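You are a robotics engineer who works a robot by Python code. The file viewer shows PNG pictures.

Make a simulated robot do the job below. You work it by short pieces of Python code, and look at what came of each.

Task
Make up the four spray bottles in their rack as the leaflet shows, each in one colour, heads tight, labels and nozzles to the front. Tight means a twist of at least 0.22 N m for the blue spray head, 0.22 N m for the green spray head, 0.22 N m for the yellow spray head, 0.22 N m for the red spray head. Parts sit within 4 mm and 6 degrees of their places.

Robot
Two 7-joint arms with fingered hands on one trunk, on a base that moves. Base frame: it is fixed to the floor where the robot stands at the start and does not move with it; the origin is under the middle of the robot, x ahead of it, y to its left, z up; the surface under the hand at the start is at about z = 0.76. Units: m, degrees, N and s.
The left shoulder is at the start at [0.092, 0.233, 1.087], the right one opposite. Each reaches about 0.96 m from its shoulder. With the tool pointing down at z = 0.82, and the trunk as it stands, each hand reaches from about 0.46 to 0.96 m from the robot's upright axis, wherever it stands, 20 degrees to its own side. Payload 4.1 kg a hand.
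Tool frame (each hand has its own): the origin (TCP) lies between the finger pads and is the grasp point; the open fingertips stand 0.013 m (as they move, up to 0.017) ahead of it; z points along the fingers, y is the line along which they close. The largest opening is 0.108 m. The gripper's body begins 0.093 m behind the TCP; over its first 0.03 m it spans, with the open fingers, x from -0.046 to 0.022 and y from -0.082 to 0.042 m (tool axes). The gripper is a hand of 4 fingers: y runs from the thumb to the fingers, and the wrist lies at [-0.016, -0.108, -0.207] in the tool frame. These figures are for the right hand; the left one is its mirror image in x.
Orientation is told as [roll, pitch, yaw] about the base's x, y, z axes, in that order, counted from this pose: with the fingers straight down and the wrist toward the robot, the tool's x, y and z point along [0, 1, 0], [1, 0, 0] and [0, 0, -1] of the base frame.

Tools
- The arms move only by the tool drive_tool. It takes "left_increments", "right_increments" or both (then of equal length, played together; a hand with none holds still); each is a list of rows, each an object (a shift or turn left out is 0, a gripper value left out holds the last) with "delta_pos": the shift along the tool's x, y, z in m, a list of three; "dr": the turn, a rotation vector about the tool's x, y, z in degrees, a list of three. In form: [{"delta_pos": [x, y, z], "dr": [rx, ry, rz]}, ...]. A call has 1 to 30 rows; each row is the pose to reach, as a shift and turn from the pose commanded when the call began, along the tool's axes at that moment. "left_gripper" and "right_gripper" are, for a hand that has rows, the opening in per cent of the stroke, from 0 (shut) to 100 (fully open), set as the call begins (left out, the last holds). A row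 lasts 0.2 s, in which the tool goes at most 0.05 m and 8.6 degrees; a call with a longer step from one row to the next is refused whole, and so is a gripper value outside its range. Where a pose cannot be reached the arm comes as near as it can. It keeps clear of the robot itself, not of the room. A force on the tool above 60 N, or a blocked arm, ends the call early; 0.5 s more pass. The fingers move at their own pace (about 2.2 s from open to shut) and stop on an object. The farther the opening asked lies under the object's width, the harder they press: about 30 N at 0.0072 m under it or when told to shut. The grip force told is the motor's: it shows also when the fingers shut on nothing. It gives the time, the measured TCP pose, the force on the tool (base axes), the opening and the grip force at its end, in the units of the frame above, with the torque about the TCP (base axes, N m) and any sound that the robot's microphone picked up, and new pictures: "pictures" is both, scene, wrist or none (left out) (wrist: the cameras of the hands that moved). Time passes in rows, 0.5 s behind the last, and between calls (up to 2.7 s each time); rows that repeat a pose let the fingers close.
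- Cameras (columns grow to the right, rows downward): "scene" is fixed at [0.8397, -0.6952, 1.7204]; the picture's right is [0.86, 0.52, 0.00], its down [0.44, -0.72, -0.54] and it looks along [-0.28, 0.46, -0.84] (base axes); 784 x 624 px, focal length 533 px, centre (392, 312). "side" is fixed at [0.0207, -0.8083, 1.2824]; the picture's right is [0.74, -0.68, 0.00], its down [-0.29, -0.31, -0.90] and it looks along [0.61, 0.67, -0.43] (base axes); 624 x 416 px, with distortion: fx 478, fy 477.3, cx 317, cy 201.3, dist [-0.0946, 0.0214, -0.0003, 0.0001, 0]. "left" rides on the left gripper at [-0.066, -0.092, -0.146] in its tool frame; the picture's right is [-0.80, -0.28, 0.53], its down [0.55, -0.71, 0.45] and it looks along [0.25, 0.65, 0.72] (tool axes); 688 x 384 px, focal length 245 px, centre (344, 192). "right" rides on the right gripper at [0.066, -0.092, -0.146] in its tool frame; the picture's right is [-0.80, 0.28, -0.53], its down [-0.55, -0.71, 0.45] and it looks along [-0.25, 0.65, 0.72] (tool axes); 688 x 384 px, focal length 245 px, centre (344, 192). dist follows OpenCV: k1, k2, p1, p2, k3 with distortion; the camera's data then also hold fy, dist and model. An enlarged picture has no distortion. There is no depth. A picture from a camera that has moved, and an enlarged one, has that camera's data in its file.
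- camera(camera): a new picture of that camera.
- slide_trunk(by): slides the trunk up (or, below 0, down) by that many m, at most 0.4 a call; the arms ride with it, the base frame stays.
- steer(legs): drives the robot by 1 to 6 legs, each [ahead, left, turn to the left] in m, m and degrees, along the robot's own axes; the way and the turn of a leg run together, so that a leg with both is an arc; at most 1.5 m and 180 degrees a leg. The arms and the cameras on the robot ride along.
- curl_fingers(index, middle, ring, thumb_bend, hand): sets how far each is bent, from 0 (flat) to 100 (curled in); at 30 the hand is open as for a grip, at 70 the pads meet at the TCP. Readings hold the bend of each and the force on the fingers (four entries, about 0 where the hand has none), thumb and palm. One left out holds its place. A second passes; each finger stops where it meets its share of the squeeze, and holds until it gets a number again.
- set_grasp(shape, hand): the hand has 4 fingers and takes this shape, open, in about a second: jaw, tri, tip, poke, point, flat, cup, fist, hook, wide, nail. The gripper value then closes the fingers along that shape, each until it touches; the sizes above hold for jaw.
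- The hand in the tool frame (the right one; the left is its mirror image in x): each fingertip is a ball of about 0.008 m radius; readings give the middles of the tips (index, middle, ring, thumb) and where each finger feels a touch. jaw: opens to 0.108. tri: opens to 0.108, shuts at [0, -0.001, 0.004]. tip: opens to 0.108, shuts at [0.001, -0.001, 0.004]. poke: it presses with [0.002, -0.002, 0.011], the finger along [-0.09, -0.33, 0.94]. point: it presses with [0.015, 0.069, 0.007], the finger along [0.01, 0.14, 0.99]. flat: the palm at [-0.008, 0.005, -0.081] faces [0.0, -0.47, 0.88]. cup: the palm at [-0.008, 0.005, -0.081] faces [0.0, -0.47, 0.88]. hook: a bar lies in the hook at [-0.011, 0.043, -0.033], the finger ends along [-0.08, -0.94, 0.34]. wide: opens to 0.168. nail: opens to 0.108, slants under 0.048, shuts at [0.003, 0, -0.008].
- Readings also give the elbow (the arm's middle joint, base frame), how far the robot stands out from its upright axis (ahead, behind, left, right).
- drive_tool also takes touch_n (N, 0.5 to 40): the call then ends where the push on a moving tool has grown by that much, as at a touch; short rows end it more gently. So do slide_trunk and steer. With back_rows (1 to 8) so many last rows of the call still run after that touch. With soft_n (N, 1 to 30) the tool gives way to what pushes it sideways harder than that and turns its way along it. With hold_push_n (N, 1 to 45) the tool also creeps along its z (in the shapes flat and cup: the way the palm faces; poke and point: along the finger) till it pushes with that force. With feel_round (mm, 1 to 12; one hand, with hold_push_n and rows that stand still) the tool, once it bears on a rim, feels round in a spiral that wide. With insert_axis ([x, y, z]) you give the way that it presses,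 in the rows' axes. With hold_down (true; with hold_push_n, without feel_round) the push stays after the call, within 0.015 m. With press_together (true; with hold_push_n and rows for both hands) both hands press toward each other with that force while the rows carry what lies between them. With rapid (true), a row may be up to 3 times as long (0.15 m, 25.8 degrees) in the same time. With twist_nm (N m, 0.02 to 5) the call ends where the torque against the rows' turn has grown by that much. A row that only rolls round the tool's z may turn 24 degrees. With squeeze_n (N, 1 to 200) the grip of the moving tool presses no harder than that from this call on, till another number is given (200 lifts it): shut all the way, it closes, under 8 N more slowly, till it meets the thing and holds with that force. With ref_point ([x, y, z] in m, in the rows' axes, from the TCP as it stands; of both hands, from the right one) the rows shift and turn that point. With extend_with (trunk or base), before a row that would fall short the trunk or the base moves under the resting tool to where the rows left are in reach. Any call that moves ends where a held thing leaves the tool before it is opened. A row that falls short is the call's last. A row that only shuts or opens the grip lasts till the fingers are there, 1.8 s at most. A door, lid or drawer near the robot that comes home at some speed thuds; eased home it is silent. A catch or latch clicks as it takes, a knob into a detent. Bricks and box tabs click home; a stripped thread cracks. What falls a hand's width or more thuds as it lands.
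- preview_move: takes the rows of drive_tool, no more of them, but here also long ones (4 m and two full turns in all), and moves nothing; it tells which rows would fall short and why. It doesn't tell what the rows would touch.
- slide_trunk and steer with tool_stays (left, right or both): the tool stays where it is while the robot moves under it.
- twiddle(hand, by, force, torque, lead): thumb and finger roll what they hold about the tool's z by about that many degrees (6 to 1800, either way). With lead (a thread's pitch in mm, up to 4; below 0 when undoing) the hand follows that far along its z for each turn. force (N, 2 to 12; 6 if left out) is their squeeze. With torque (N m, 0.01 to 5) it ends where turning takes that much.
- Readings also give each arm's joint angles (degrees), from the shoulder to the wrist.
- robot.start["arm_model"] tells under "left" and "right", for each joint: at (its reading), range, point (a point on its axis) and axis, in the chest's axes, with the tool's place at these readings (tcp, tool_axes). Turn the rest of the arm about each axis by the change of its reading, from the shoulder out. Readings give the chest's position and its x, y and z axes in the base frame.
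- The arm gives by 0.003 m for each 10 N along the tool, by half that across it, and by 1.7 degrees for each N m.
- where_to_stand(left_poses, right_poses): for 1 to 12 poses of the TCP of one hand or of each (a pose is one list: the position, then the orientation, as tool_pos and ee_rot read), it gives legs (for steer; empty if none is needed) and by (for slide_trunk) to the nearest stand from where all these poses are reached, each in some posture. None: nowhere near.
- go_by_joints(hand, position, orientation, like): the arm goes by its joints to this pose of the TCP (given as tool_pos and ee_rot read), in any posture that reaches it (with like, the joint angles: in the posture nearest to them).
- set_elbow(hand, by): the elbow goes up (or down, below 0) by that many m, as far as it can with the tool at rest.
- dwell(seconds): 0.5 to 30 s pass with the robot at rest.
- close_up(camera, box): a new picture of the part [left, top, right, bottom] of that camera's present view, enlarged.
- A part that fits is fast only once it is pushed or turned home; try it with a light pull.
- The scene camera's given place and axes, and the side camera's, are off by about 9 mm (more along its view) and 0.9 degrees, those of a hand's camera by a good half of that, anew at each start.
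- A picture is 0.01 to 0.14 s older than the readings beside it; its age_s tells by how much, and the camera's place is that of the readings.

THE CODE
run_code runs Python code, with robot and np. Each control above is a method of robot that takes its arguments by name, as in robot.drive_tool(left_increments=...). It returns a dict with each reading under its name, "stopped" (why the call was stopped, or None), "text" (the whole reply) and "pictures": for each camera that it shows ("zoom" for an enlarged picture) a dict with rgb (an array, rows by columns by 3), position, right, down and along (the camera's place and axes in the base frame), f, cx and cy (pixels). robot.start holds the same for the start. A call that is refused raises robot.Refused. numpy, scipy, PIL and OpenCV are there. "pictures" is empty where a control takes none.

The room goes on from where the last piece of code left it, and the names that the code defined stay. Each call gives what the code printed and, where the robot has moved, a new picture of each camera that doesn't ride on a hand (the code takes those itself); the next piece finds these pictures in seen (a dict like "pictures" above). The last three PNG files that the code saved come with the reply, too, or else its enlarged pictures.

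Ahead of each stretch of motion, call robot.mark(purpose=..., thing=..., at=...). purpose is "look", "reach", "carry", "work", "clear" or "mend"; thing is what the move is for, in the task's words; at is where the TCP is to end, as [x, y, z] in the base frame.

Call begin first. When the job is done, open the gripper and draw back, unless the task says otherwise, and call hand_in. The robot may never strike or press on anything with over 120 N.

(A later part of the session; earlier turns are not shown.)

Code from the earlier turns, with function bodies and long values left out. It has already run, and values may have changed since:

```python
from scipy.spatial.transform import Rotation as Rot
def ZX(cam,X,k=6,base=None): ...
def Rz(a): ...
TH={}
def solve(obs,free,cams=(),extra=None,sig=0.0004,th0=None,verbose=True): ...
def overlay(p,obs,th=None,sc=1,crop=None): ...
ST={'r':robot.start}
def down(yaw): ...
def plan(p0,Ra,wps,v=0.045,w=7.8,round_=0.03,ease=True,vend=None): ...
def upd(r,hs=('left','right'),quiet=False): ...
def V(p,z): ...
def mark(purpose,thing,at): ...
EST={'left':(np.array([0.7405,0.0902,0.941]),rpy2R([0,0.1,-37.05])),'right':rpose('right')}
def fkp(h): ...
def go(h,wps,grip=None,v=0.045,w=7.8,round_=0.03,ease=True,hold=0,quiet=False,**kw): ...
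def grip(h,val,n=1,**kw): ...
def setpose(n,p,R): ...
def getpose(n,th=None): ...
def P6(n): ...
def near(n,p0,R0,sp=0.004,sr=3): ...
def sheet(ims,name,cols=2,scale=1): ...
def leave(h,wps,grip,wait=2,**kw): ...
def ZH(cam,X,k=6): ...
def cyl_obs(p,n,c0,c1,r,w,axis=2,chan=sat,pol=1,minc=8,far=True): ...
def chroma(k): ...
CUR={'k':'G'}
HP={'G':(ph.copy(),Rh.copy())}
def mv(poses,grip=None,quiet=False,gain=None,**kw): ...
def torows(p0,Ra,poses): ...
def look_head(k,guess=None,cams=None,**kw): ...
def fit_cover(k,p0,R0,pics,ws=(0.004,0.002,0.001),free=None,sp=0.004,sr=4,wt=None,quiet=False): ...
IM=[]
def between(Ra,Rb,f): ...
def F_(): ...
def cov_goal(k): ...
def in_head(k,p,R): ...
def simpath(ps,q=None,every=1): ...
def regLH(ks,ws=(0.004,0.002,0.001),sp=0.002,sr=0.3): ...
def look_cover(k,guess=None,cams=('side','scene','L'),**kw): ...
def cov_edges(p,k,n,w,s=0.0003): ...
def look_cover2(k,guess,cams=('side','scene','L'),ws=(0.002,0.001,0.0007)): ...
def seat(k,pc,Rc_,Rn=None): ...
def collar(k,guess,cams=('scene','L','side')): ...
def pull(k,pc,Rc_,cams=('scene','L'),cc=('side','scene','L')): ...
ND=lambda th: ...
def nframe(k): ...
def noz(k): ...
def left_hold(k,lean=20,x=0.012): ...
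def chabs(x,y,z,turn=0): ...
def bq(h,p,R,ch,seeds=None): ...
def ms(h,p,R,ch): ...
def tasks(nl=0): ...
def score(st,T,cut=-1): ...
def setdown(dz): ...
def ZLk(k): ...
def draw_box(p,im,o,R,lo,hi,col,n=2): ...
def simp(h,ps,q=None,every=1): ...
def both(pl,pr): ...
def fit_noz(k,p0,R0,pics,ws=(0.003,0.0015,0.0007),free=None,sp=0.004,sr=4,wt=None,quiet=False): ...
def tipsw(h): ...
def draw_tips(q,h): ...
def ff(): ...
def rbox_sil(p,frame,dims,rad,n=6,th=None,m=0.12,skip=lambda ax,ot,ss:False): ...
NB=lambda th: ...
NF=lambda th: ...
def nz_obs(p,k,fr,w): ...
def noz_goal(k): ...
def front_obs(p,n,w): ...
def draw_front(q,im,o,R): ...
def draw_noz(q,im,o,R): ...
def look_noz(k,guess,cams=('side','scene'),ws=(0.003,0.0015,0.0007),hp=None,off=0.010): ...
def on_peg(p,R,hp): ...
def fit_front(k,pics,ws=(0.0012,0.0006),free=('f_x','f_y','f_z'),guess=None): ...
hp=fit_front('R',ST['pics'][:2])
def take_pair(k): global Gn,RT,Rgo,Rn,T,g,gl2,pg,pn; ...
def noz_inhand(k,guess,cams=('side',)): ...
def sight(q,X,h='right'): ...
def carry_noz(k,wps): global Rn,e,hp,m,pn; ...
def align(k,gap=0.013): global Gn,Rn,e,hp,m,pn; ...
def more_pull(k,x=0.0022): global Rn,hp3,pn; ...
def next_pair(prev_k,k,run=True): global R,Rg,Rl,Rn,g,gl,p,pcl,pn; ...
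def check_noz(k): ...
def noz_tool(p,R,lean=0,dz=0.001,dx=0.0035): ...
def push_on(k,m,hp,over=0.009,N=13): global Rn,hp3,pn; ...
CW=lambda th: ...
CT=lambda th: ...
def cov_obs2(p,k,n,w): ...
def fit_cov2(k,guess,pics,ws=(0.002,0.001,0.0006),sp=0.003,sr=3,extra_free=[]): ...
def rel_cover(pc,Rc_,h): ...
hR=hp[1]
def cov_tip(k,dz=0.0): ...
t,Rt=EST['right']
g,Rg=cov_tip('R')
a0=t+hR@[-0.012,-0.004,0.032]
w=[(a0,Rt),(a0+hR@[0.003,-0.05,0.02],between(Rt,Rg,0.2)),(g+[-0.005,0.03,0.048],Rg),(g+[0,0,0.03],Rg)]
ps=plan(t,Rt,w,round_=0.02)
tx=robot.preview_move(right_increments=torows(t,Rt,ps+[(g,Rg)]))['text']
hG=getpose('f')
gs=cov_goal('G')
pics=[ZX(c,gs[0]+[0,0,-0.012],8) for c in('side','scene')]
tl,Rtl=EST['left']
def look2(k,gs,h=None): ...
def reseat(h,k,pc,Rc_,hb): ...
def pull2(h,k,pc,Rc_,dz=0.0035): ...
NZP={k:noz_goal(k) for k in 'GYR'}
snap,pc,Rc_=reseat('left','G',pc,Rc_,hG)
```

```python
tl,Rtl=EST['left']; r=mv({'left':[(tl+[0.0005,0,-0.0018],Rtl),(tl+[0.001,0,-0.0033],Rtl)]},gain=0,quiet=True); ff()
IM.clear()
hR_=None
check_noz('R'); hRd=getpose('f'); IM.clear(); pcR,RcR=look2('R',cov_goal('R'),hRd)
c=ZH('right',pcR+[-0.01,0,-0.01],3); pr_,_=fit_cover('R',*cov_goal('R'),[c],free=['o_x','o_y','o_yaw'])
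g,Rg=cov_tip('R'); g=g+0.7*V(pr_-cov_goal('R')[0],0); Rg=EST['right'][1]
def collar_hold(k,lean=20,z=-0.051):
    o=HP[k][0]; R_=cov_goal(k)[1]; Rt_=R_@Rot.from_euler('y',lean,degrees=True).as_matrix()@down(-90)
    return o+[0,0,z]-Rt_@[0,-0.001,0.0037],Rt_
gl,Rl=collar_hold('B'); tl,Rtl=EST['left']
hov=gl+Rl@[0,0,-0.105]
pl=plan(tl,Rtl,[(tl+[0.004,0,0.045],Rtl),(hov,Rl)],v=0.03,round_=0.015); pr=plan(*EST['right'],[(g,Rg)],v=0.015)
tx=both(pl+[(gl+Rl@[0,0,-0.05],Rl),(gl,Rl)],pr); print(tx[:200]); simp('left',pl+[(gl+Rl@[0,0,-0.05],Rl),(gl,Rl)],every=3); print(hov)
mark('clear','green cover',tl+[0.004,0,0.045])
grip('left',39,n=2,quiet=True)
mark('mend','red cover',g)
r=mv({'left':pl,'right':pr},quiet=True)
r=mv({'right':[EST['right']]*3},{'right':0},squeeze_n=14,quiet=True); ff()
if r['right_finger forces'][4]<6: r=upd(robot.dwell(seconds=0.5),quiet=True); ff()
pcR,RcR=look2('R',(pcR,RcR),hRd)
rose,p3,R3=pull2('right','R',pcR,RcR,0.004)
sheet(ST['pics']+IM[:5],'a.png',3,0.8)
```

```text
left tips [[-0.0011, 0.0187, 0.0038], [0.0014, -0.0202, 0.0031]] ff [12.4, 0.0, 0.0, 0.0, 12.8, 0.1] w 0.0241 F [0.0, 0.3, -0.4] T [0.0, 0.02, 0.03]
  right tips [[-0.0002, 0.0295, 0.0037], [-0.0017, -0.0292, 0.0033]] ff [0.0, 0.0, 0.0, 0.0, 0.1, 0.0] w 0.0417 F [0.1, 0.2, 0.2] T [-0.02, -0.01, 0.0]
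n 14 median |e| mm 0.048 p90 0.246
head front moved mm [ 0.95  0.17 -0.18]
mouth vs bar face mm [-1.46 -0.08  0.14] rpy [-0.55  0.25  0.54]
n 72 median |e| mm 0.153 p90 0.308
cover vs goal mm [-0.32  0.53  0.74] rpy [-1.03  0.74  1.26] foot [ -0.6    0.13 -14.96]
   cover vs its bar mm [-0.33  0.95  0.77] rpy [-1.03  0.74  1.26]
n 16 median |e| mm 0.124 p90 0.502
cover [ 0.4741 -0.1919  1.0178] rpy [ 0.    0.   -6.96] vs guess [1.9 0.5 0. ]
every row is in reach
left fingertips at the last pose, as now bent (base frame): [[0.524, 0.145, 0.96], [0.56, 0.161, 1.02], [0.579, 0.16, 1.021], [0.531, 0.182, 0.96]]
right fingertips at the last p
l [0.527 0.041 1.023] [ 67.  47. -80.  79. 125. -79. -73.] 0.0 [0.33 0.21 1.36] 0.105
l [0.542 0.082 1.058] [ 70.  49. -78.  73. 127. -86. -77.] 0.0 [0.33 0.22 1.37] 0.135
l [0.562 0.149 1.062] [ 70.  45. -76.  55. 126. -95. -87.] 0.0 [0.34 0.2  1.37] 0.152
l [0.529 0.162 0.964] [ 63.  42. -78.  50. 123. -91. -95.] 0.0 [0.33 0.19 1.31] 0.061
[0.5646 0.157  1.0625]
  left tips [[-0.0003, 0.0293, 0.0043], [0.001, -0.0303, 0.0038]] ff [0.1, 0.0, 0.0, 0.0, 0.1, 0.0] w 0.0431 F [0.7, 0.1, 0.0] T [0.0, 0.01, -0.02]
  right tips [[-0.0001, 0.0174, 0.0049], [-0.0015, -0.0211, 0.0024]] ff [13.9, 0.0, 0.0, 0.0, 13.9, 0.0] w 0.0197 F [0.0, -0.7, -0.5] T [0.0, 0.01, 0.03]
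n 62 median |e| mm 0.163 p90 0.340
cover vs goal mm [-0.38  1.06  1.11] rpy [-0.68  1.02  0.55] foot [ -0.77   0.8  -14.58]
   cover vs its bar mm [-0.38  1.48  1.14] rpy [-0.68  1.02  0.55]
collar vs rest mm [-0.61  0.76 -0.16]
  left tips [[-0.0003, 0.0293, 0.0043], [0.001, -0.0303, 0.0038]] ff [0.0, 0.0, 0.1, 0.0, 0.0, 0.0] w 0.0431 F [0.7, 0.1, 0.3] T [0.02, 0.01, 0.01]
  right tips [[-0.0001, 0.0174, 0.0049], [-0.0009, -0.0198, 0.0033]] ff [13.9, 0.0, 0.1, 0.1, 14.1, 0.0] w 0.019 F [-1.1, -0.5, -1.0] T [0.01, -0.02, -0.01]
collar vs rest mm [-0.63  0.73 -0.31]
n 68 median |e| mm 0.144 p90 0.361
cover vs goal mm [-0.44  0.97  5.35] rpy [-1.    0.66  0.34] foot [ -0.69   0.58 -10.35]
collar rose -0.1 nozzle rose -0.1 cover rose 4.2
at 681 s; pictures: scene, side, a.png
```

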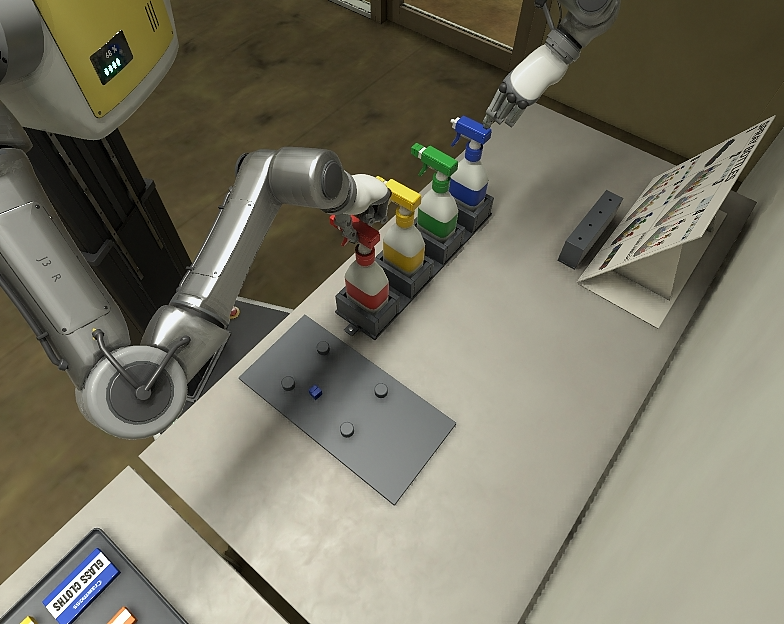

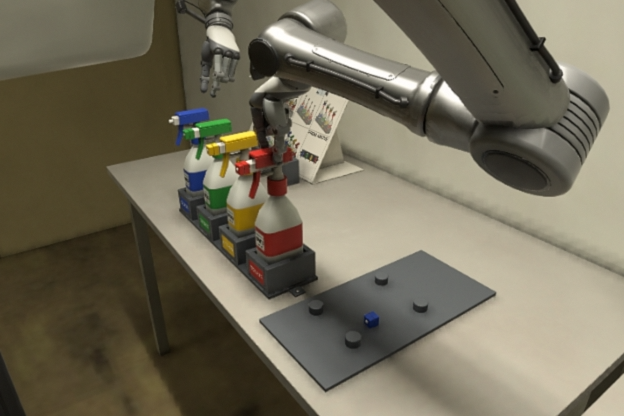

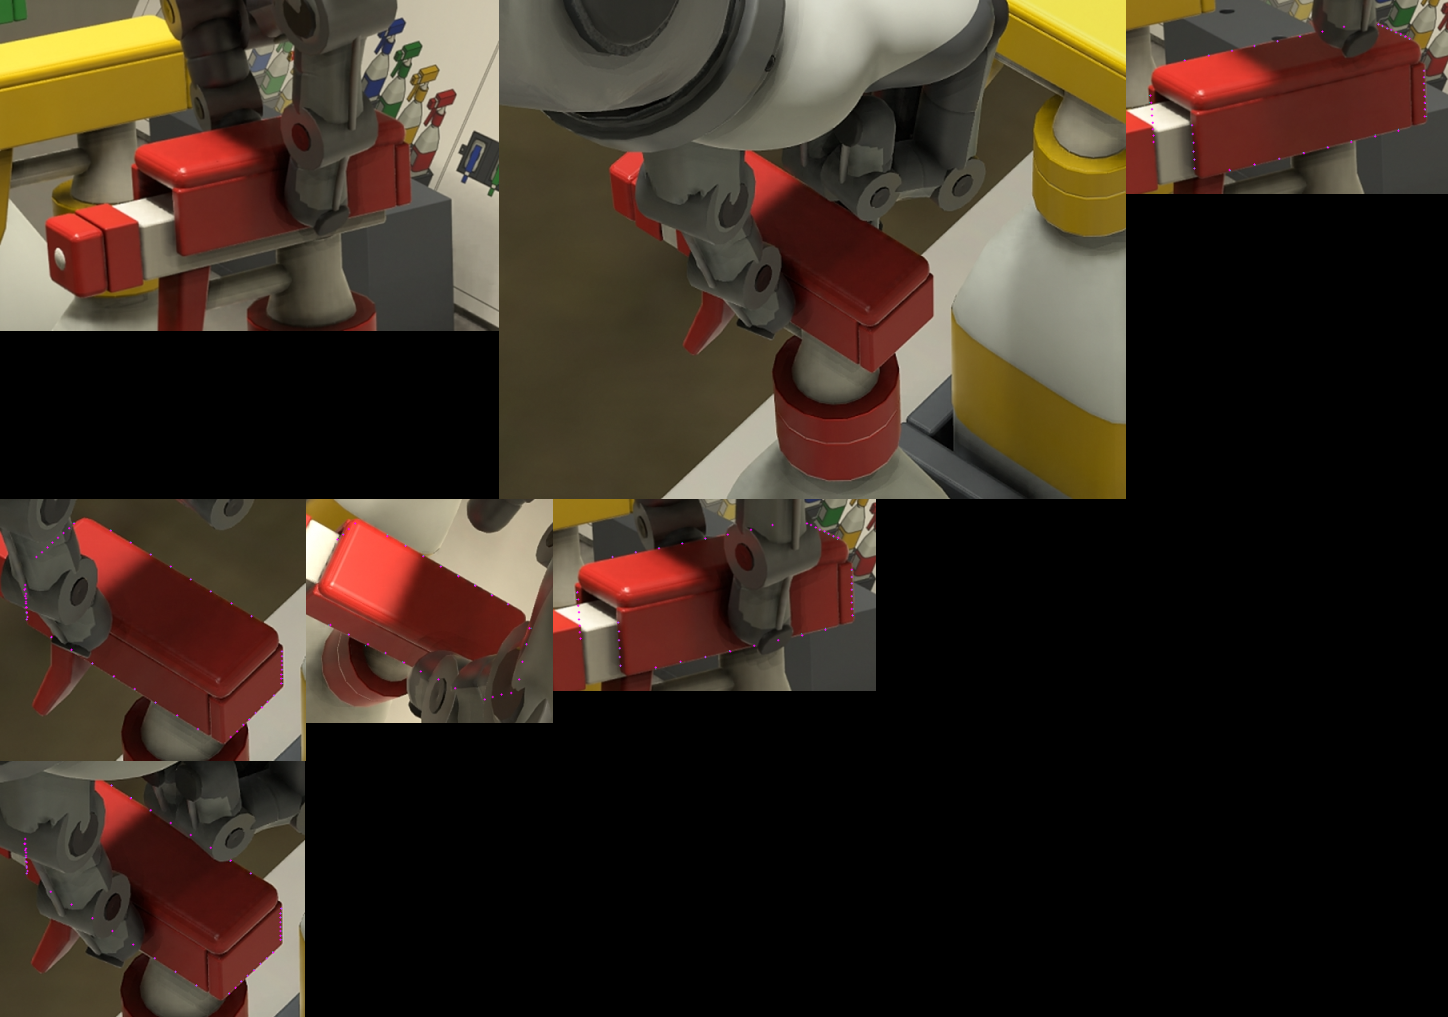

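```python
def redo(h,k,p3,R3,cams=('side','scene')):
    global hb
    t,Rt=EST[h]; up=cov_goal(k)[0][2]+0.0195-p3[2]
    r=mv({h:[(t+[0,0,up*f],Rt) for f in(0.35,0.75,1)]},gain=0,quiet=True)
    IM.clear(); CUR['k']=k; hb=look_head(k,HP[k],cams=cams,sp=0.0015,sr=1.0,ws=(0.002,0.001,0.0007),free=['o_x','o_y','o_z','o_yaw'])
    hb=(hb[0],Rz(TH['o_yaw']))
    pc,Rc_=look2(k,(p3+[0,0,up],R3),hb); d,e=rel_cover(pc,Rc_,hb)
    sheet(ST['pics']+IM,'b.png',3,0.8); return pc,Rc_,d,e
pc,Rc_,d,e=redo('right','R',p3,R3)
assert abs(e).max()<2.0 and abs(d[:2]).max()<0.002
IM.clear(); snap,pc,Rc_=reseat('right','R',pc,Rc_,hb); print(snap)
if snap: rose,p3,R3=pull2('right','R',pc,Rc_)
sheet(ST['pics']+IM[:5],'a.png',3,0.8)
```

```text
n 80 median |e| mm 0.129 p90 0.229
head top [ 0.4817 -0.1931  1.0113] rpy [ 0.1   0.19 -6.6 ] collar foot [ 0.4815 -0.193   0.9438] vs guess [-0.6  0.7 -0.3]
n 74 median |e| mm 0.183 p90 0.339
cover vs goal mm [-0.19  0.91 19.31] rpy [-0.34  1.15  2.41] foot [-0.62  0.76  3.61]
   cover vs its bar mm [ 0.52  0.52 19.56] rpy [-0.34  1.15  1.09]
   cover vs its bar mm [ 0.52  0.52 19.56] rpy [-0.34  1.15  1.09]
SOUND ['heard: snap']
stopped in row 12 (right hand): the force on the tool changed by as much as was asked; the commanded pose now lies on the row's line, as far along as the tool got
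  left tips [[-0.0003, 0.0293, 0.0043], [0.001, -0.0303, 0.0038]] ff [0.0, 0.0, 0.1, 0.1, 0.1, 0.0] w 0.0431 F [0.0, -0.2, 0.1] T [-0.04, -0.01, 0.01]
  right tips [[0.0027, 0.0174, 0.0055], [-0.001, -0.0203, 0.0032]] ff [13.9, 0.0, 0.1, 0.1, 14.1, 0.0] w 0.0192 F [1.0, -0.6, 2.0] T [-0.02, 0.0, -0.05]
n 65 median |e| mm 0.166 p90 0.299
cover vs goal mm [ 0.16  0.37 -0.35] rpy [-0.15  0.64  1.92] foot [ -0.08   0.3  -16.05]
   cover vs its bar mm [ 0.86 -0.03 -0.09] rpy [-0.15  0.64  0.6 ]
True
collar vs rest mm [-0.23  0.76 -0.11]
  left tips [[-0.0003, 0.0293, 0.0043], [0.001, -0.0303, 0.0038]] ff [0.0, 0.0, 0.0, 0.1, 0.0, 0.0] w 0.0431 F [-0.7, 0.3, 0.0] T [0.01, -0.01, 0.03]
  right tips [[0.0027, 0.0174, 0.0055], [-0.001, -0.0203, 0.0032]] ff [14.0, 0.0, 0.0, 0.1, 14.0, 0.0] w 0.0192 F [0.1, 0.3, -1.1] T [0.03, -0.02, -0.01]
collar vs rest mm [-1.1   0.94  2.11]
n 64 median |e| mm 0.159 p90 0.323
cover vs goal mm [-0.81  0.41  1.99] rpy [-0.33  0.39  2.72] foot [ -0.95   0.28 -13.7 ]
collar rose 2.2 nozzle rose 2.1 cover rose 2.3
at 686 s; pictures: scene, side, b.png, a.png
```

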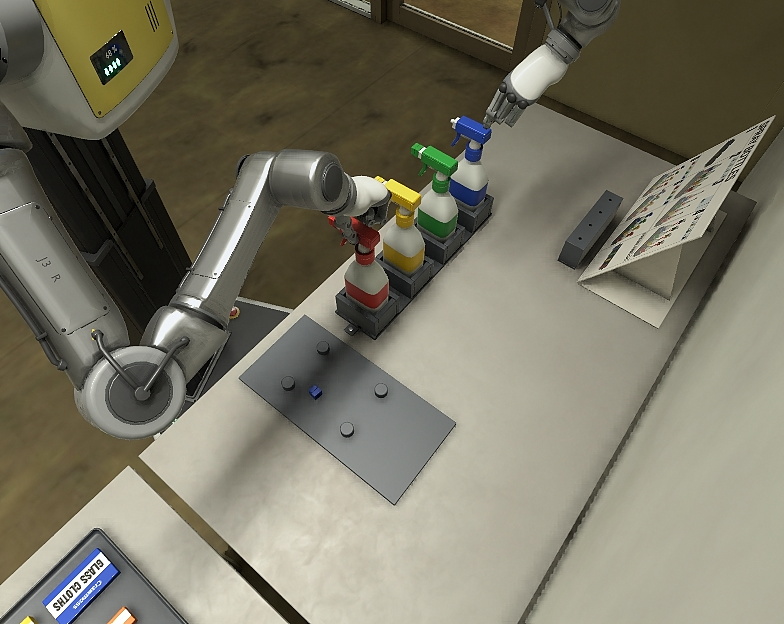

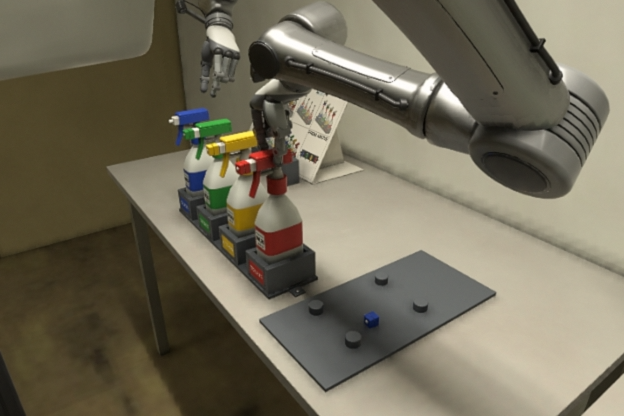

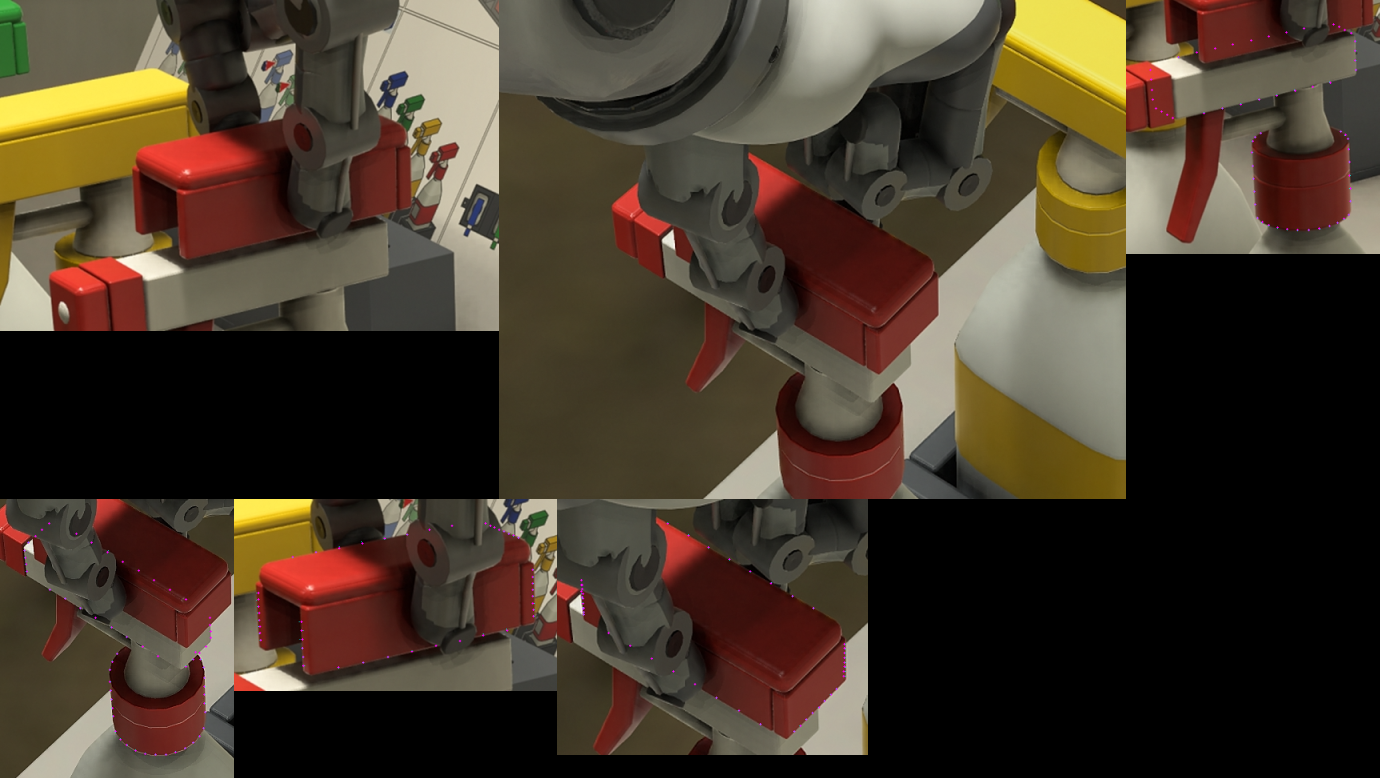

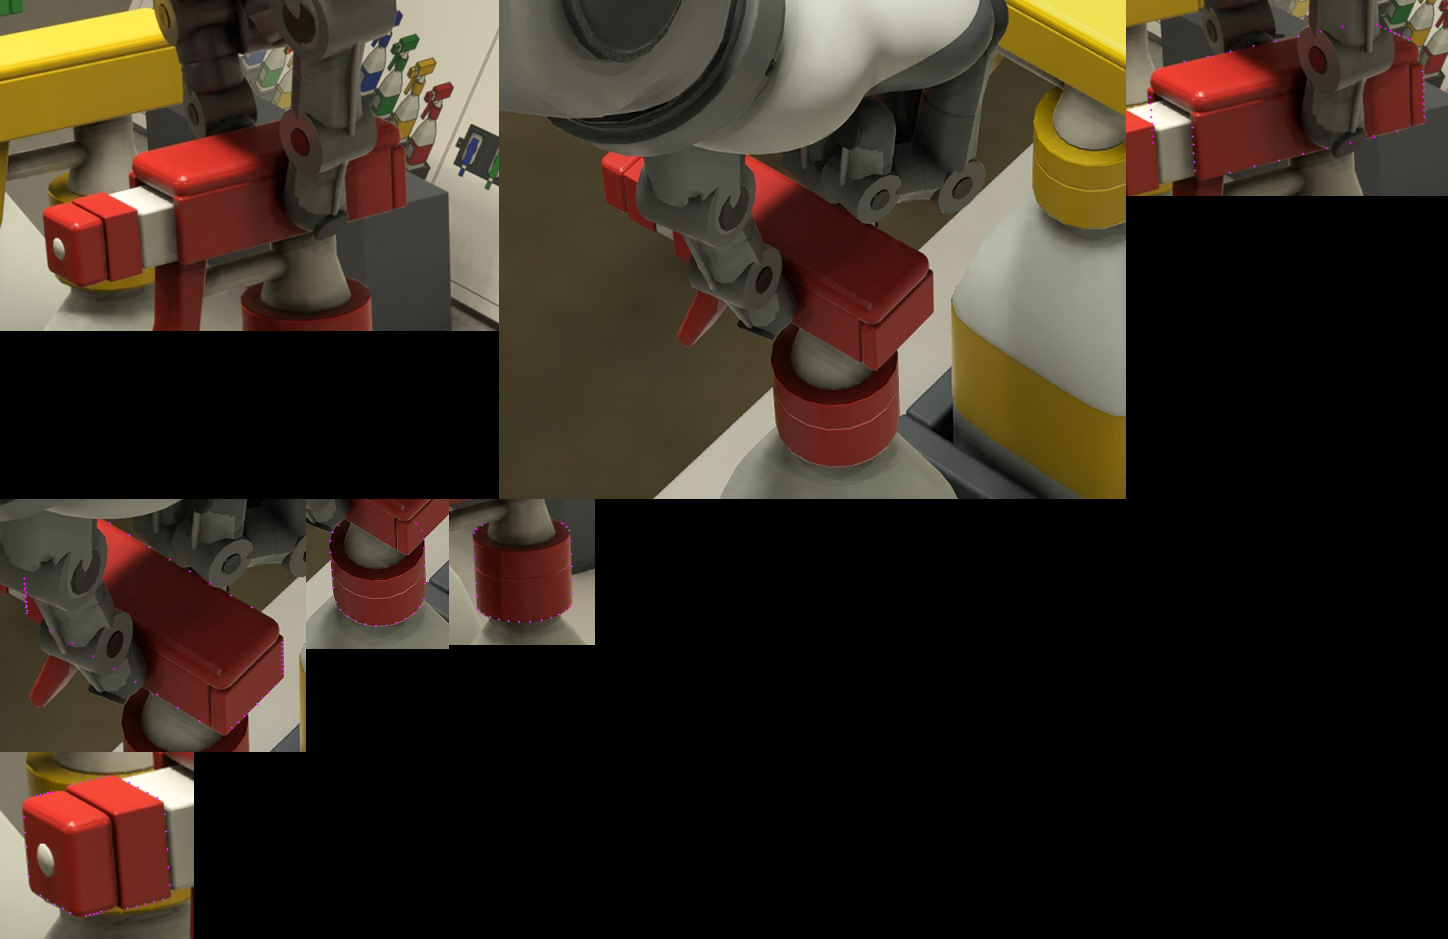

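```python
t,Rt=EST['right']; r=mv({'right':[(t+[0.0004,-0.0002,-0.0018],Rz(-0.6)@Rt),(t+[0.0009,-0.0004,-0.0034],Rz(-1.2)@Rt)]},gain=0,quiet=True); ff()
t,Rt=EST['right']; g,Rg=cov_tip('Y'); Rg=Rz(-1.0)@Rg
mark('clear','red cover',t+[0,0,0.04])
grip('right',39,n=2,quiet=True)
mark('mend','yellow cover',g)
r=go('right',[(t+[0,0,0.04],Rt),(g+[0,-0.005,0.042],Rg),(g+[0,0,0.028],Rg)],v=0.035,round_=0.015)
IM.clear(); check_noz('Y'); hY=getpose('f'); IM.clear(); pcY,RcY=look2('Y',cov_goal('Y'),hY)
c=ZH('right',pcY+[-0.01,0,-0.01],3); pr_,_=fit_cover('Y',*cov_goal('Y'),[c],free=['o_x','o_y','o_yaw'])
g=g+0.7*V(pr_-cov_goal('Y')[0],0); assert np.linalg.norm(pr_-cov_goal('Y')[0])<0.004
r=go('right',[(g,EST['right'][1])],v=0.02,quiet=True)
r=mv({'right':[EST['right']]*3},{'right':0},squeeze_n=14,quiet=True); ff()
if r['right_finger forces'][4]<6: r=upd(robot.dwell(seconds=0.5),quiet=True); ff()
pcY,RcY=look2('Y',(pcY,RcY),hY)
rose,p3,R3=pull2('right','Y',pcY,RcY,0.004)
sheet(ST['pics']+IM[:5],'a.png',3,0.8)
```

```text
left tips [[-0.0003, 0.0293, 0.0043], [0.001, -0.0303, 0.0038]] ff [0.1, 0.1, 0.0, 0.1, 0.0, 0.1] w 0.0431 F [-1.0, -0.3, -0.8] T [0.03, 0.0, 0.0]
  right tips [[0.0027, 0.0174, 0.0055], [-0.001, -0.0203, 0.0032]] ff [13.7, 0.1, 0.1, 0.0, 13.9, 0.0] w 0.0187 F [0.0, 0.2, 0.5] T [-0.02, 0.0, 0.01]
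right pos [ 0.4886 -0.0723  1.0383] rot [0.0, 0.0, 80.5] F [-0.5, -0.3, -0.1] T [0.01, 0.04, -0.01] w 0.0428 gf 0.0 ff [0.0, 0.0, 0.1, 0.0, 0.1, 0.0]
t 690.6 stopped: None ["right joints allow a turn about the tool's z of: [80.0, -210.0]"]
  est [ 0.4874 -0.0729  1.0389] [-0.02  0.02 80.51] meas-tgt [-0.  -0.6 -1.4] fk-est [-2.1  2.2 -0.4] q [44.4, 20.3, -65.7, 114.4, 34.6, -70.8, 25.4]
n 25 median |e| mm 0.053 p90 0.437
head front moved mm [ 0.87 -0.61 -0.15]
mouth vs bar face mm [-1.4  -0.02  0.06] rpy [ 1.57  0.56 -3.9 ]
n 82 median |e| mm 0.118 p90 0.385
cover vs goal mm [0.43 0.27 0.71] rpy [-0.78  0.62  0.65] foot [  0.19  -0.03 -14.99]
   cover vs its bar mm [0.61 0.73 0.56] rpy [-0.78  0.62  0.65]
n 16 median |e| mm 0.147 p90 0.648
cover [ 0.4873 -0.0723  1.0178] rpy [ 0.   0.  -6.4] vs guess [0.1 1.3 0. ]
  left tips [[-0.0003, 0.0293, 0.0043], [0.001, -0.0303, 0.0038]] ff [0.0, 0.0, 0.0, 0.0, 0.1, 0.0] w 0.0431 F [0.1, 0.1, -0.9] T [0.01, 0.05, -0.03]
  right tips [[0.0013, 0.0174, 0.0035], [-0.0015, -0.0205, 0.0031]] ff [12.8, 0.0, 0.1, 0.1, 12.7, 0.1] w 0.0218 F [0.7, 0.6, 0.7] T [-0.02, 0.02, -0.01]
n 76 median |e| mm 0.118 p90 0.356
cover vs goal mm [0.07 1.44 1.04] rpy [-1.4   1.05  1.01] foot [ -0.32   0.89 -14.65]
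   cover vs its bar mm [0.26 1.9  0.89] rpy [-1.4   1.05  1.01]
collar vs rest mm [-0.36  1.45 -0.58]
  left tips [[-0.0003, 0.0293, 0.0043], [0.001, -0.0303, 0.0038]] ff [0.0, 0.0, 0.0, 0.1, 0.0, 0.0] w 0.0431 F [0.2, 1.0, 0.0] T [-0.01, 0.01, 0.02]
  right tips [[0.0013, 0.0174, 0.0035], [-0.0015, -0.0205, 0.0031]] ff [12.6, 0.1, 0.0, 0.0, 12.7, 0.0] w 0.0218 F [-0.5, 0.3, -0.9] T [0.01, 0.01, -0.04]
collar vs rest mm [-0.15  1.88 -0.63]
n 78 median |e| mm 0.122 p90 0.371
cover vs goal mm [0.59 2.21 5.34] rpy [-1.12  1.2   1.1 ] foot [  0.13   1.77 -10.35]
collar rose -0.1 nozzle rose 0.1 cover rose 4.3
at 695 s; pictures: scene, side, a.png
```

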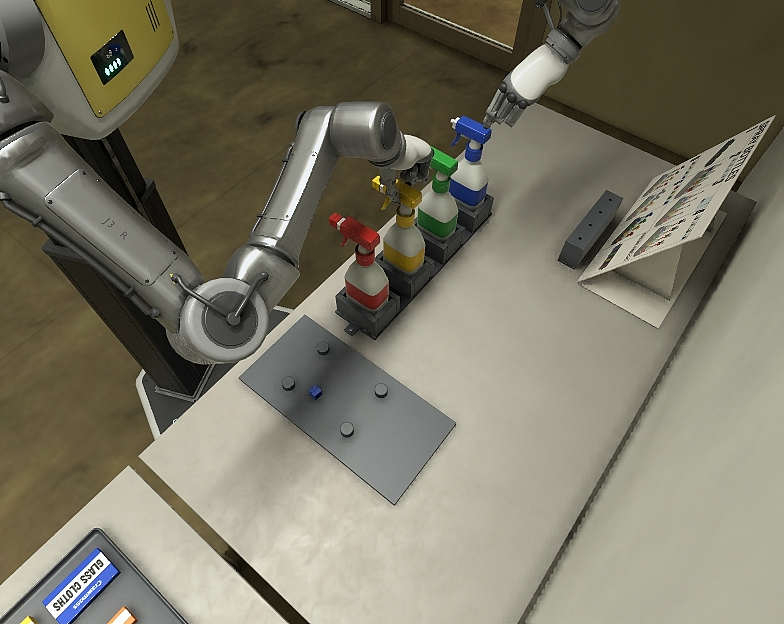

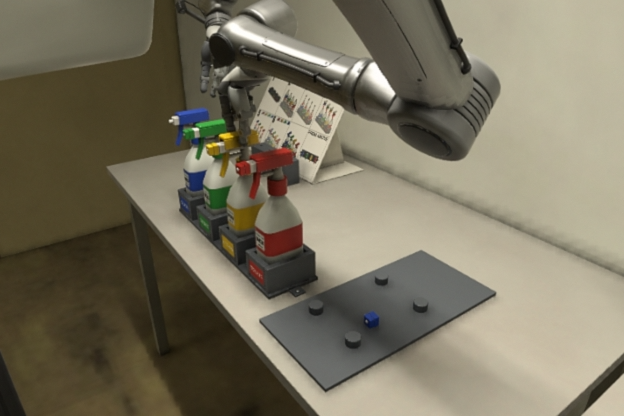

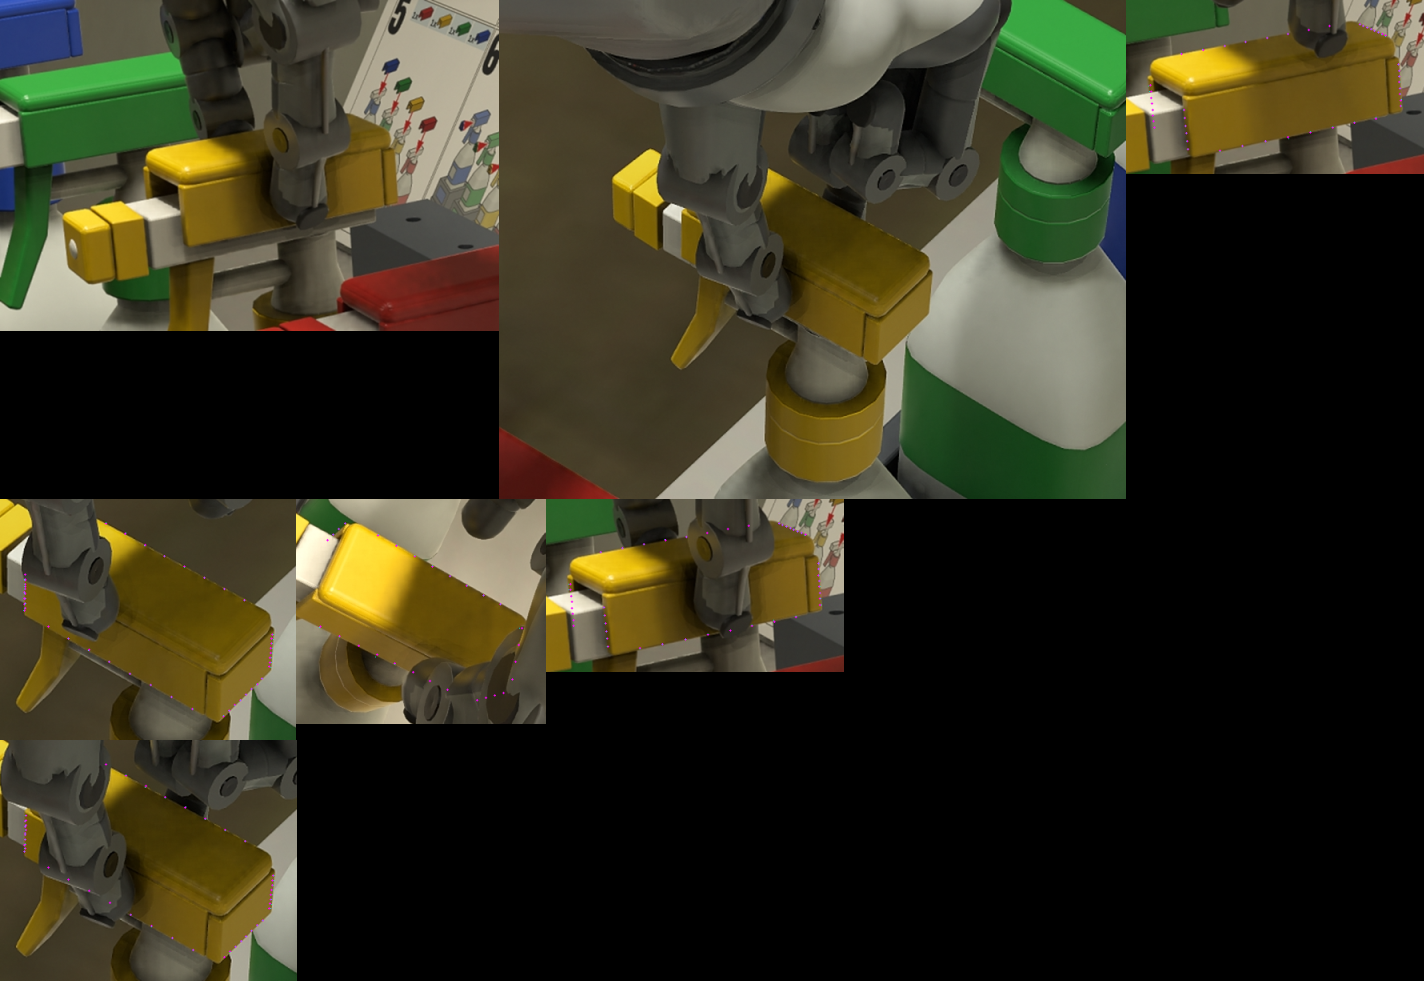

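```python
def redo(h,k,p3,R3,cams=('side','scene'),sh=np.zeros(3)):
    global hb
    t,Rt=EST[h]; up=cov_goal(k)[0][2]+0.0195-p3[2]
    r=mv({h:[(t+sh+[0,0,up*f],Rt) for f in(0.35,0.75,1)]},gain=0,quiet=True)
    IM.clear(); CUR['k']=k; hb=look_head(k,HP[k],cams=cams,sp=0.0015,sr=1.0,ws=(0.002,0.001,0.0007),free=['o_x','o_y','o_z','o_yaw'])
    hb=(hb[0],Rz(TH['o_yaw']))
    pc,Rc_=look2(k,(p3+sh+[0,0,up],R3)); d,e=rel_cover(pc,Rc_,hb)
    sheet(ST['pics']+IM,'b.png',3,0.8); return pc,Rc_,d,e
pc,Rc_,d,e=redo('right','Y',p3,R3,sh=np.array([-0.0004,-0.0017,0]))
assert abs(e).max()<2.0 and abs(d[:2]).max()<0.002
IM.clear(); snap,pc,Rc_=reseat('right','Y',pc,Rc_,hb); print(snap)
if snap: rose,p3,R3=pull2('right','Y',pc,Rc_)
sheet(ST['pics']+IM[:5],'a.png',3,0.8)
```

```text
n 65 median |e| mm 0.165 p90 0.331
head top [ 0.4974 -0.0747  1.0113] rpy [-0.04  0.2  -6.05] collar foot [ 0.4972 -0.0747  0.9439] vs guess [ 0.1  0.2 -0.2]
n 83 median |e| mm 0.181 p90 0.526
cover vs goal mm [ 0.52  0.29 18.74] rpy [-0.52  0.97  0.72] foot [0.15 0.09 3.04]
   cover vs its bar mm [ 0.47  0.26 18.91] rpy [-0.52  0.97 -0.23]
SOUND ['heard: snap']
stopped in row 12 (right hand): the force on the tool changed by as much as was asked; the commanded pose now lies on the row's line, as far along as the tool got
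  left tips [[-0.0003, 0.0293, 0.0043], [0.001, -0.0303, 0.0038]] ff [0.1, 0.0, 0.1, 0.1, 0.0, 0.1] w 0.0431 F [-0.6, -0.1, 0.0] T [-0.01, 0.02, -0.03]
  right tips [[0.0013, 0.0174, 0.0035], [-0.0015, -0.0205, 0.0031]] ff [12.9, 0.0, 0.0, 0.1, 12.9, 0.1] w 0.0218 F [-0.5, 0.5, 0.8] T [0.08, -0.04, -0.03]
n 75 median |e| mm 0.096 p90 0.340
cover vs goal mm [ 0.7   0.17 -0.41] rpy [-0.57  0.89  1.14] foot [  0.36  -0.06 -16.11]
   cover vs its bar mm [ 0.65  0.13 -0.25] rpy [-0.57  0.89  0.19]
True
collar vs rest mm [ 0.04  0.51 -0.44]
  left tips [[-0.0003, 0.0293, 0.0043], [0.001, -0.0303, 0.0038]] ff [0.1, 0.0, 0.1, 0.0, 0.0, 0.1] w 0.0431 F [0.8, -0.8, 1.1] T [-0.02, -0.02, 0.0]
  right tips [[0.0013, 0.0174, 0.0035], [-0.0015, -0.0205, 0.0031]] ff [12.7, 0.0, 0.1, 0.0, 12.6, 0.1] w 0.0217 F [0.7, 0.5, -0.8] T [0.03, 0.0, 0.04]
collar vs rest mm [-1.24  1.62  0.77]
n 75 median |e| mm 0.109 p90 0.350
cover vs goal mm [ 0.35 -0.09  2.43] rpy [-0.55  0.93  1.13] foot [ -0.    -0.31 -13.27]
collar rose 1.2 nozzle rose 2.9 cover rose 2.8
at 700 s; pictures: scene, side, b.png, a.png
```

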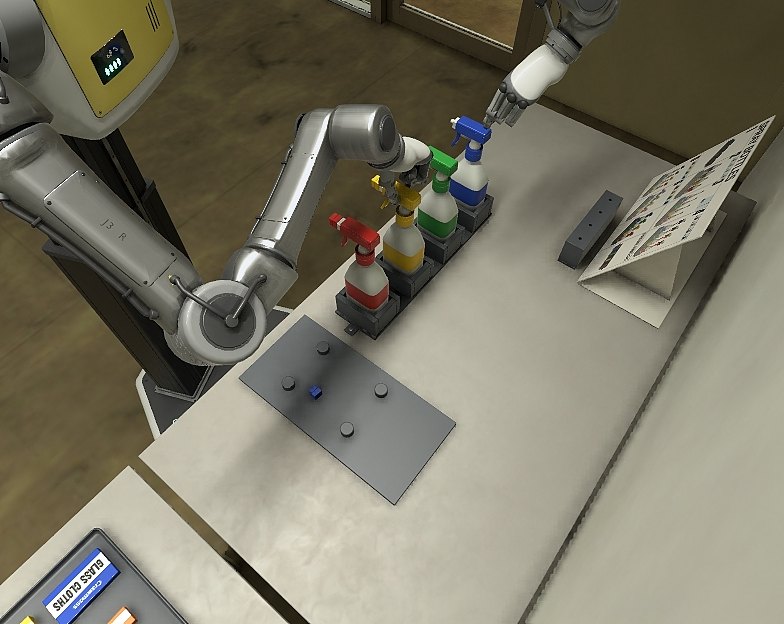

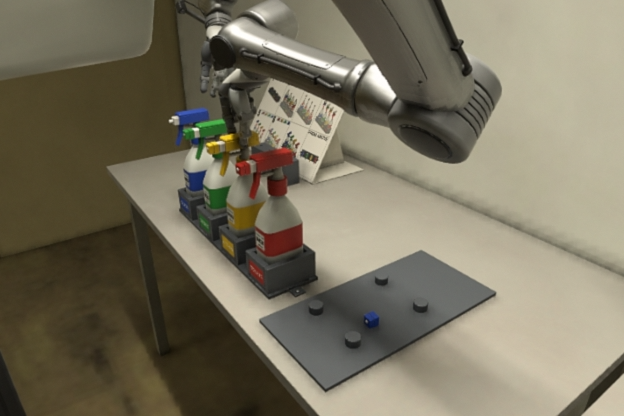

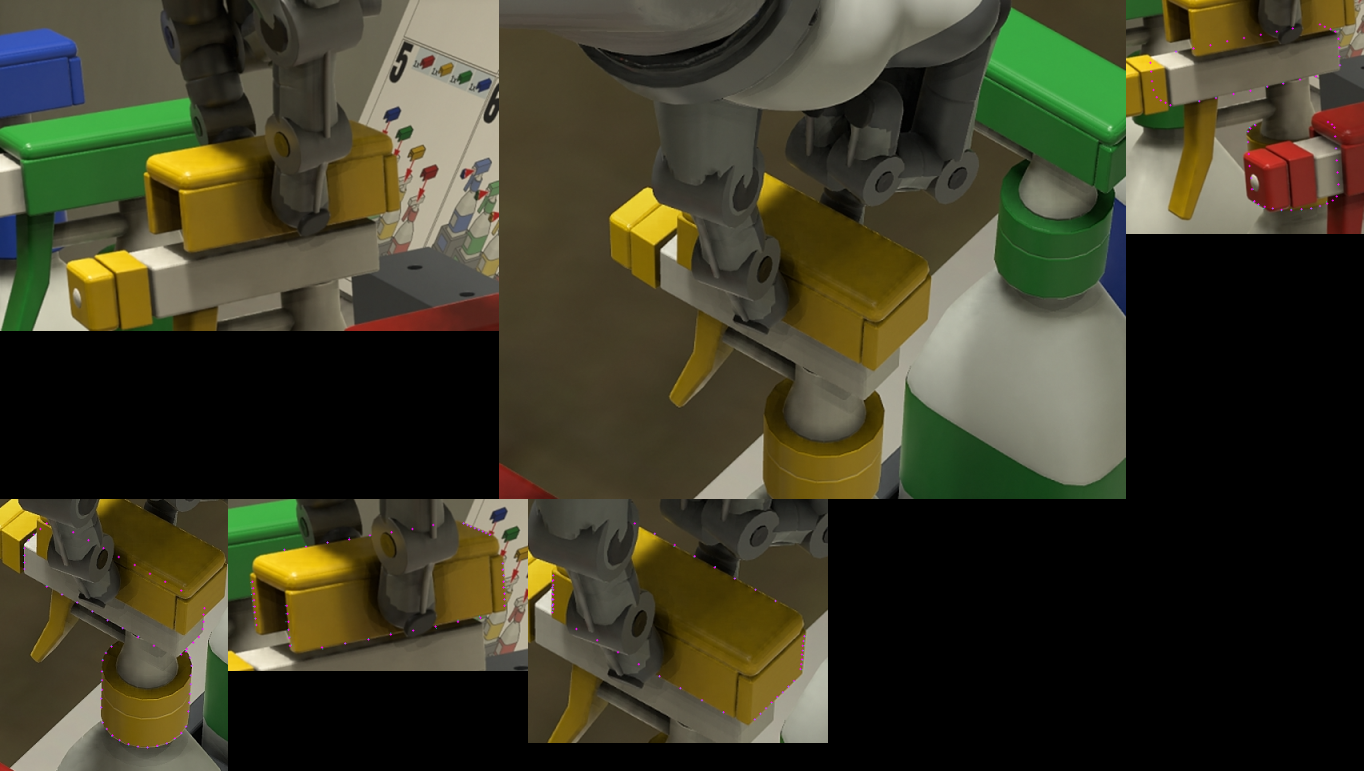

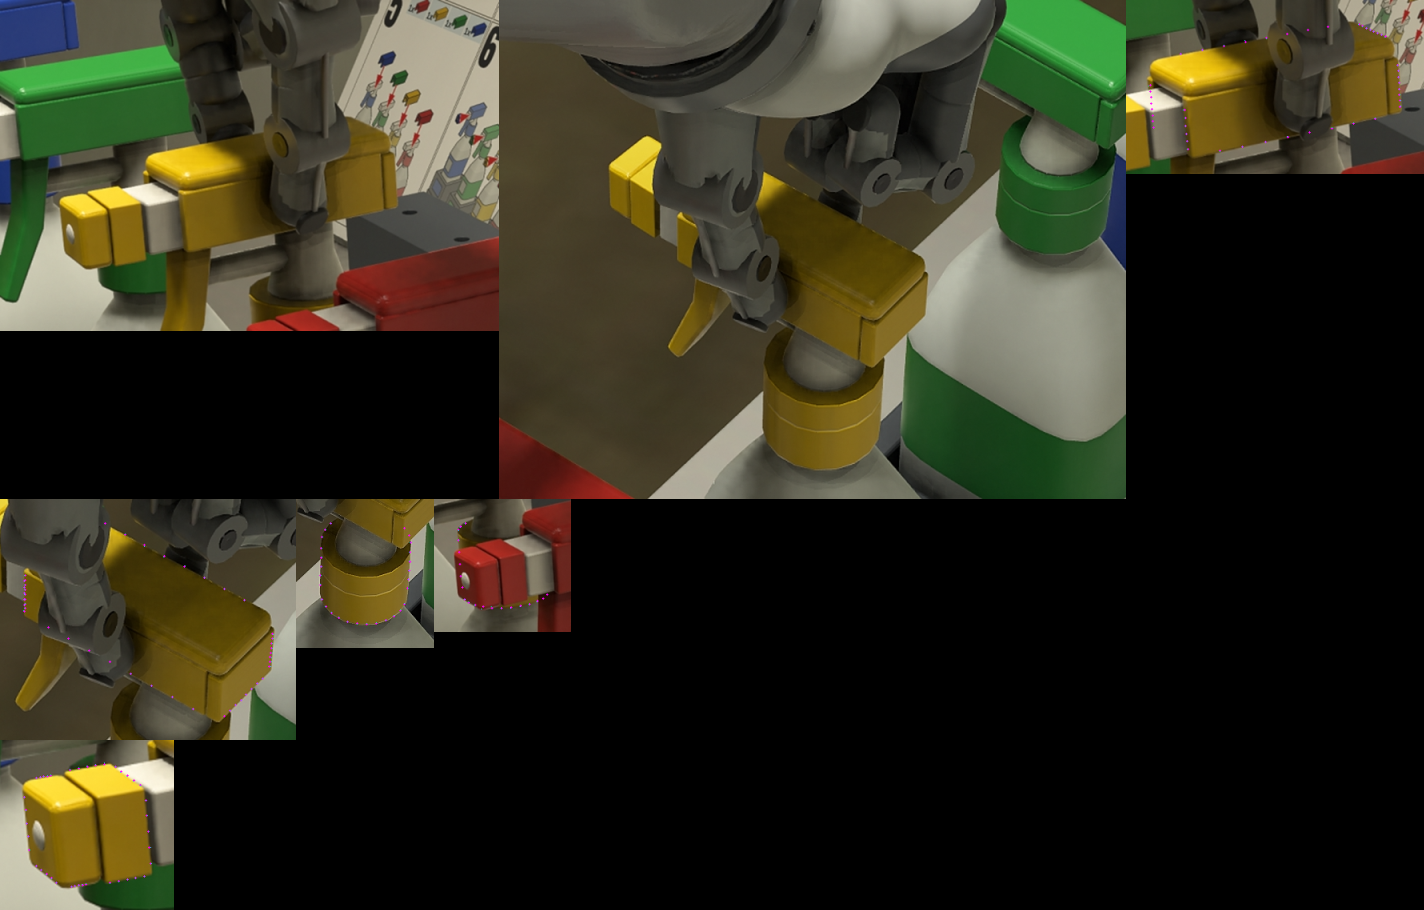

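```python
t,Rt=EST['right']; r=mv({'right':[(t+[0.0001,0,-0.0018],Rz(-0.3)@Rt),(t+[0.0002,0,-0.0035],Rz(-0.6)@Rt)]},gain=0,quiet=True); ff()
t,Rt=EST['right']; mark('clear','yellow cover',t+[0,-0.005,0.05])
r=leave('right',[(t+[0,0,0.035],Rt),(t+[0,-0.005,0.05],Rt)],39,wait=2,v=0.03,quiet=True)
def full_head(k,noz=True,reps=2):
    """joint fit of head (collar + bar front), cover and nozzle"""
    hp0=(HP[k][0],cov_goal(k)[1]); X=noz_goal(k)[0]+hp0[1]@[0.012,0,0]
    pf=[ZX(c,X,12) for c in('side','scene') for _ in range(reps)]; pc_=[ZX(c,hp0[0]+[-0.015,0,-0.025],6.5) for c in('side','scene')]
    pc,Rc_=fit_cov2(k,cov_goal(k),pc_,ws=(0.003,0.0015,0.001,0.0006))
    g0=(pc-Rc_@[-0.0102+0.0005,0,0.0063-0.0003],Rz(Rot.from_matrix(Rc_).as_euler('xyz',degrees=True)[2])); setpose('f',*g0)
    for w in(0.0012,0.0007,0.0005):
        O=[o for q in pf for o in front_obs(q,'f',w)]+[o for q in pc_ for o in cyl_obs(q,'f',TH['co_lo'],TH['co_hi'],TH['co_r'],w,chan=chroma(k),minc=6)]
        solve([o for o in O if len(o['idx'])],P6('f'),extra=near('f',*g0,0.001,0.6),sig=0.0002,verbose=False)
    h=getpose('f'); IM.extend([overlay(q,O,crop=30) for q in pf[::reps]+pc_[1:]])
    print(k,'head',h[0],'rpy',Rot.from_matrix(h[1]).as_euler('xyz',degrees=True).round(2),'vs before',((h[0]-HP[k][0])*1000).round(1)); rel_cover(pc,Rc_,h)
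    if noz:
        gs=(h[0]+h[1]@[-0.0547-0.0094-0.0008,0,-0.008],h[1]); p_,R_=fit_noz(k,*gs,pf,sp=0.003,sr=10,quiet=True,ws=(0.002,0.001,0.0007,0.0005)); print('   ',end=''); m,e=on_peg(p_,R_,h)
        print('    total angle %.1f'%np.degrees(Rot.from_matrix(h[1].T@R_).magnitude()),'abs yaw %.1f'%TH['o_yaw'])
    return h
IM.clear(); hY=full_head('Y'); sheet(IM,'a.png',5,1.5); IM.clear(); full_head('R'); full_head('G'); full_head('B',False)
```

```text
left tips [[-0.0003, 0.0293, 0.0043], [0.001, -0.0303, 0.0038]] ff [0.0, 0.0, 0.0, 0.0, 0.0, 0.0] w 0.0431 F [0.2, 0.5, -0.5] T [-0.03, -0.03, 0.01]
  right tips [[0.0013, 0.0174, 0.0035], [-0.0015, -0.0205, 0.0031]] ff [13.1, 0.1, 0.0, 0.0, 12.9, 0.0] w 0.0217 F [-0.7, 0.8, 2.8] T [-0.01, 0.01, -0.02]
n 84 median |e| mm 0.119 p90 0.308
Y head [ 0.497  -0.0754  1.0114] rpy [ 0.31  0.37 -5.96] vs before [-0.4 -0.5 -0.1]
   cover vs its bar mm [ 0.44  0.34 -0.39] rpy [-0.42  0.42 -0.23]
   mouth vs bar face mm [-1.48  0.22 -0.02] rpy [ 1.54  0.14 -4.59]
    total angle 4.8 abs yaw -10.6
n 91 median |e| mm 0.113 p90 0.241
R head [ 0.4816 -0.194   1.0114] rpy [ 0.71  0.15 -6.62] vs before [-0.7 -0.2 -0.2]
   cover vs its bar mm [ 0.59  0.62 -0.22] rpy [-1.39 -0.   -0.02]
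   mouth vs bar face mm [-0.67 -0.22  0.24] rpy [-0.71 -0.23  0.01]
    total angle 0.7 abs yaw -6.6
n 69 median |e| mm 0.064 p90 0.185
G head [0.5131 0.0434 1.0115] rpy [ 0.6   0.52 -7.75] vs before [ 0.4 -0.6 -0. ]
   cover vs its bar mm [ 0.16  0.75 -0.3 ] rpy [-0.86 -0.21 -1.02]
   mouth vs bar face mm [-0.73  2.03 -0.6 ] rpy [-0.97  0.02 -0.79]
    total angle 1.2 abs yaw -8.5
n 90 median |e| mm 0.083 p90 0.316
B head [0.528  0.1628 1.0114] rpy [-0.29  0.37 -7.13] vs before [ 0.1 -0.3  0.1]
   cover vs its bar mm [ 0.5  -0.4  -0.26] rpy [ 0.66 -0.13  0.32]
at 704 s; pictures: scene, side, a.png
```

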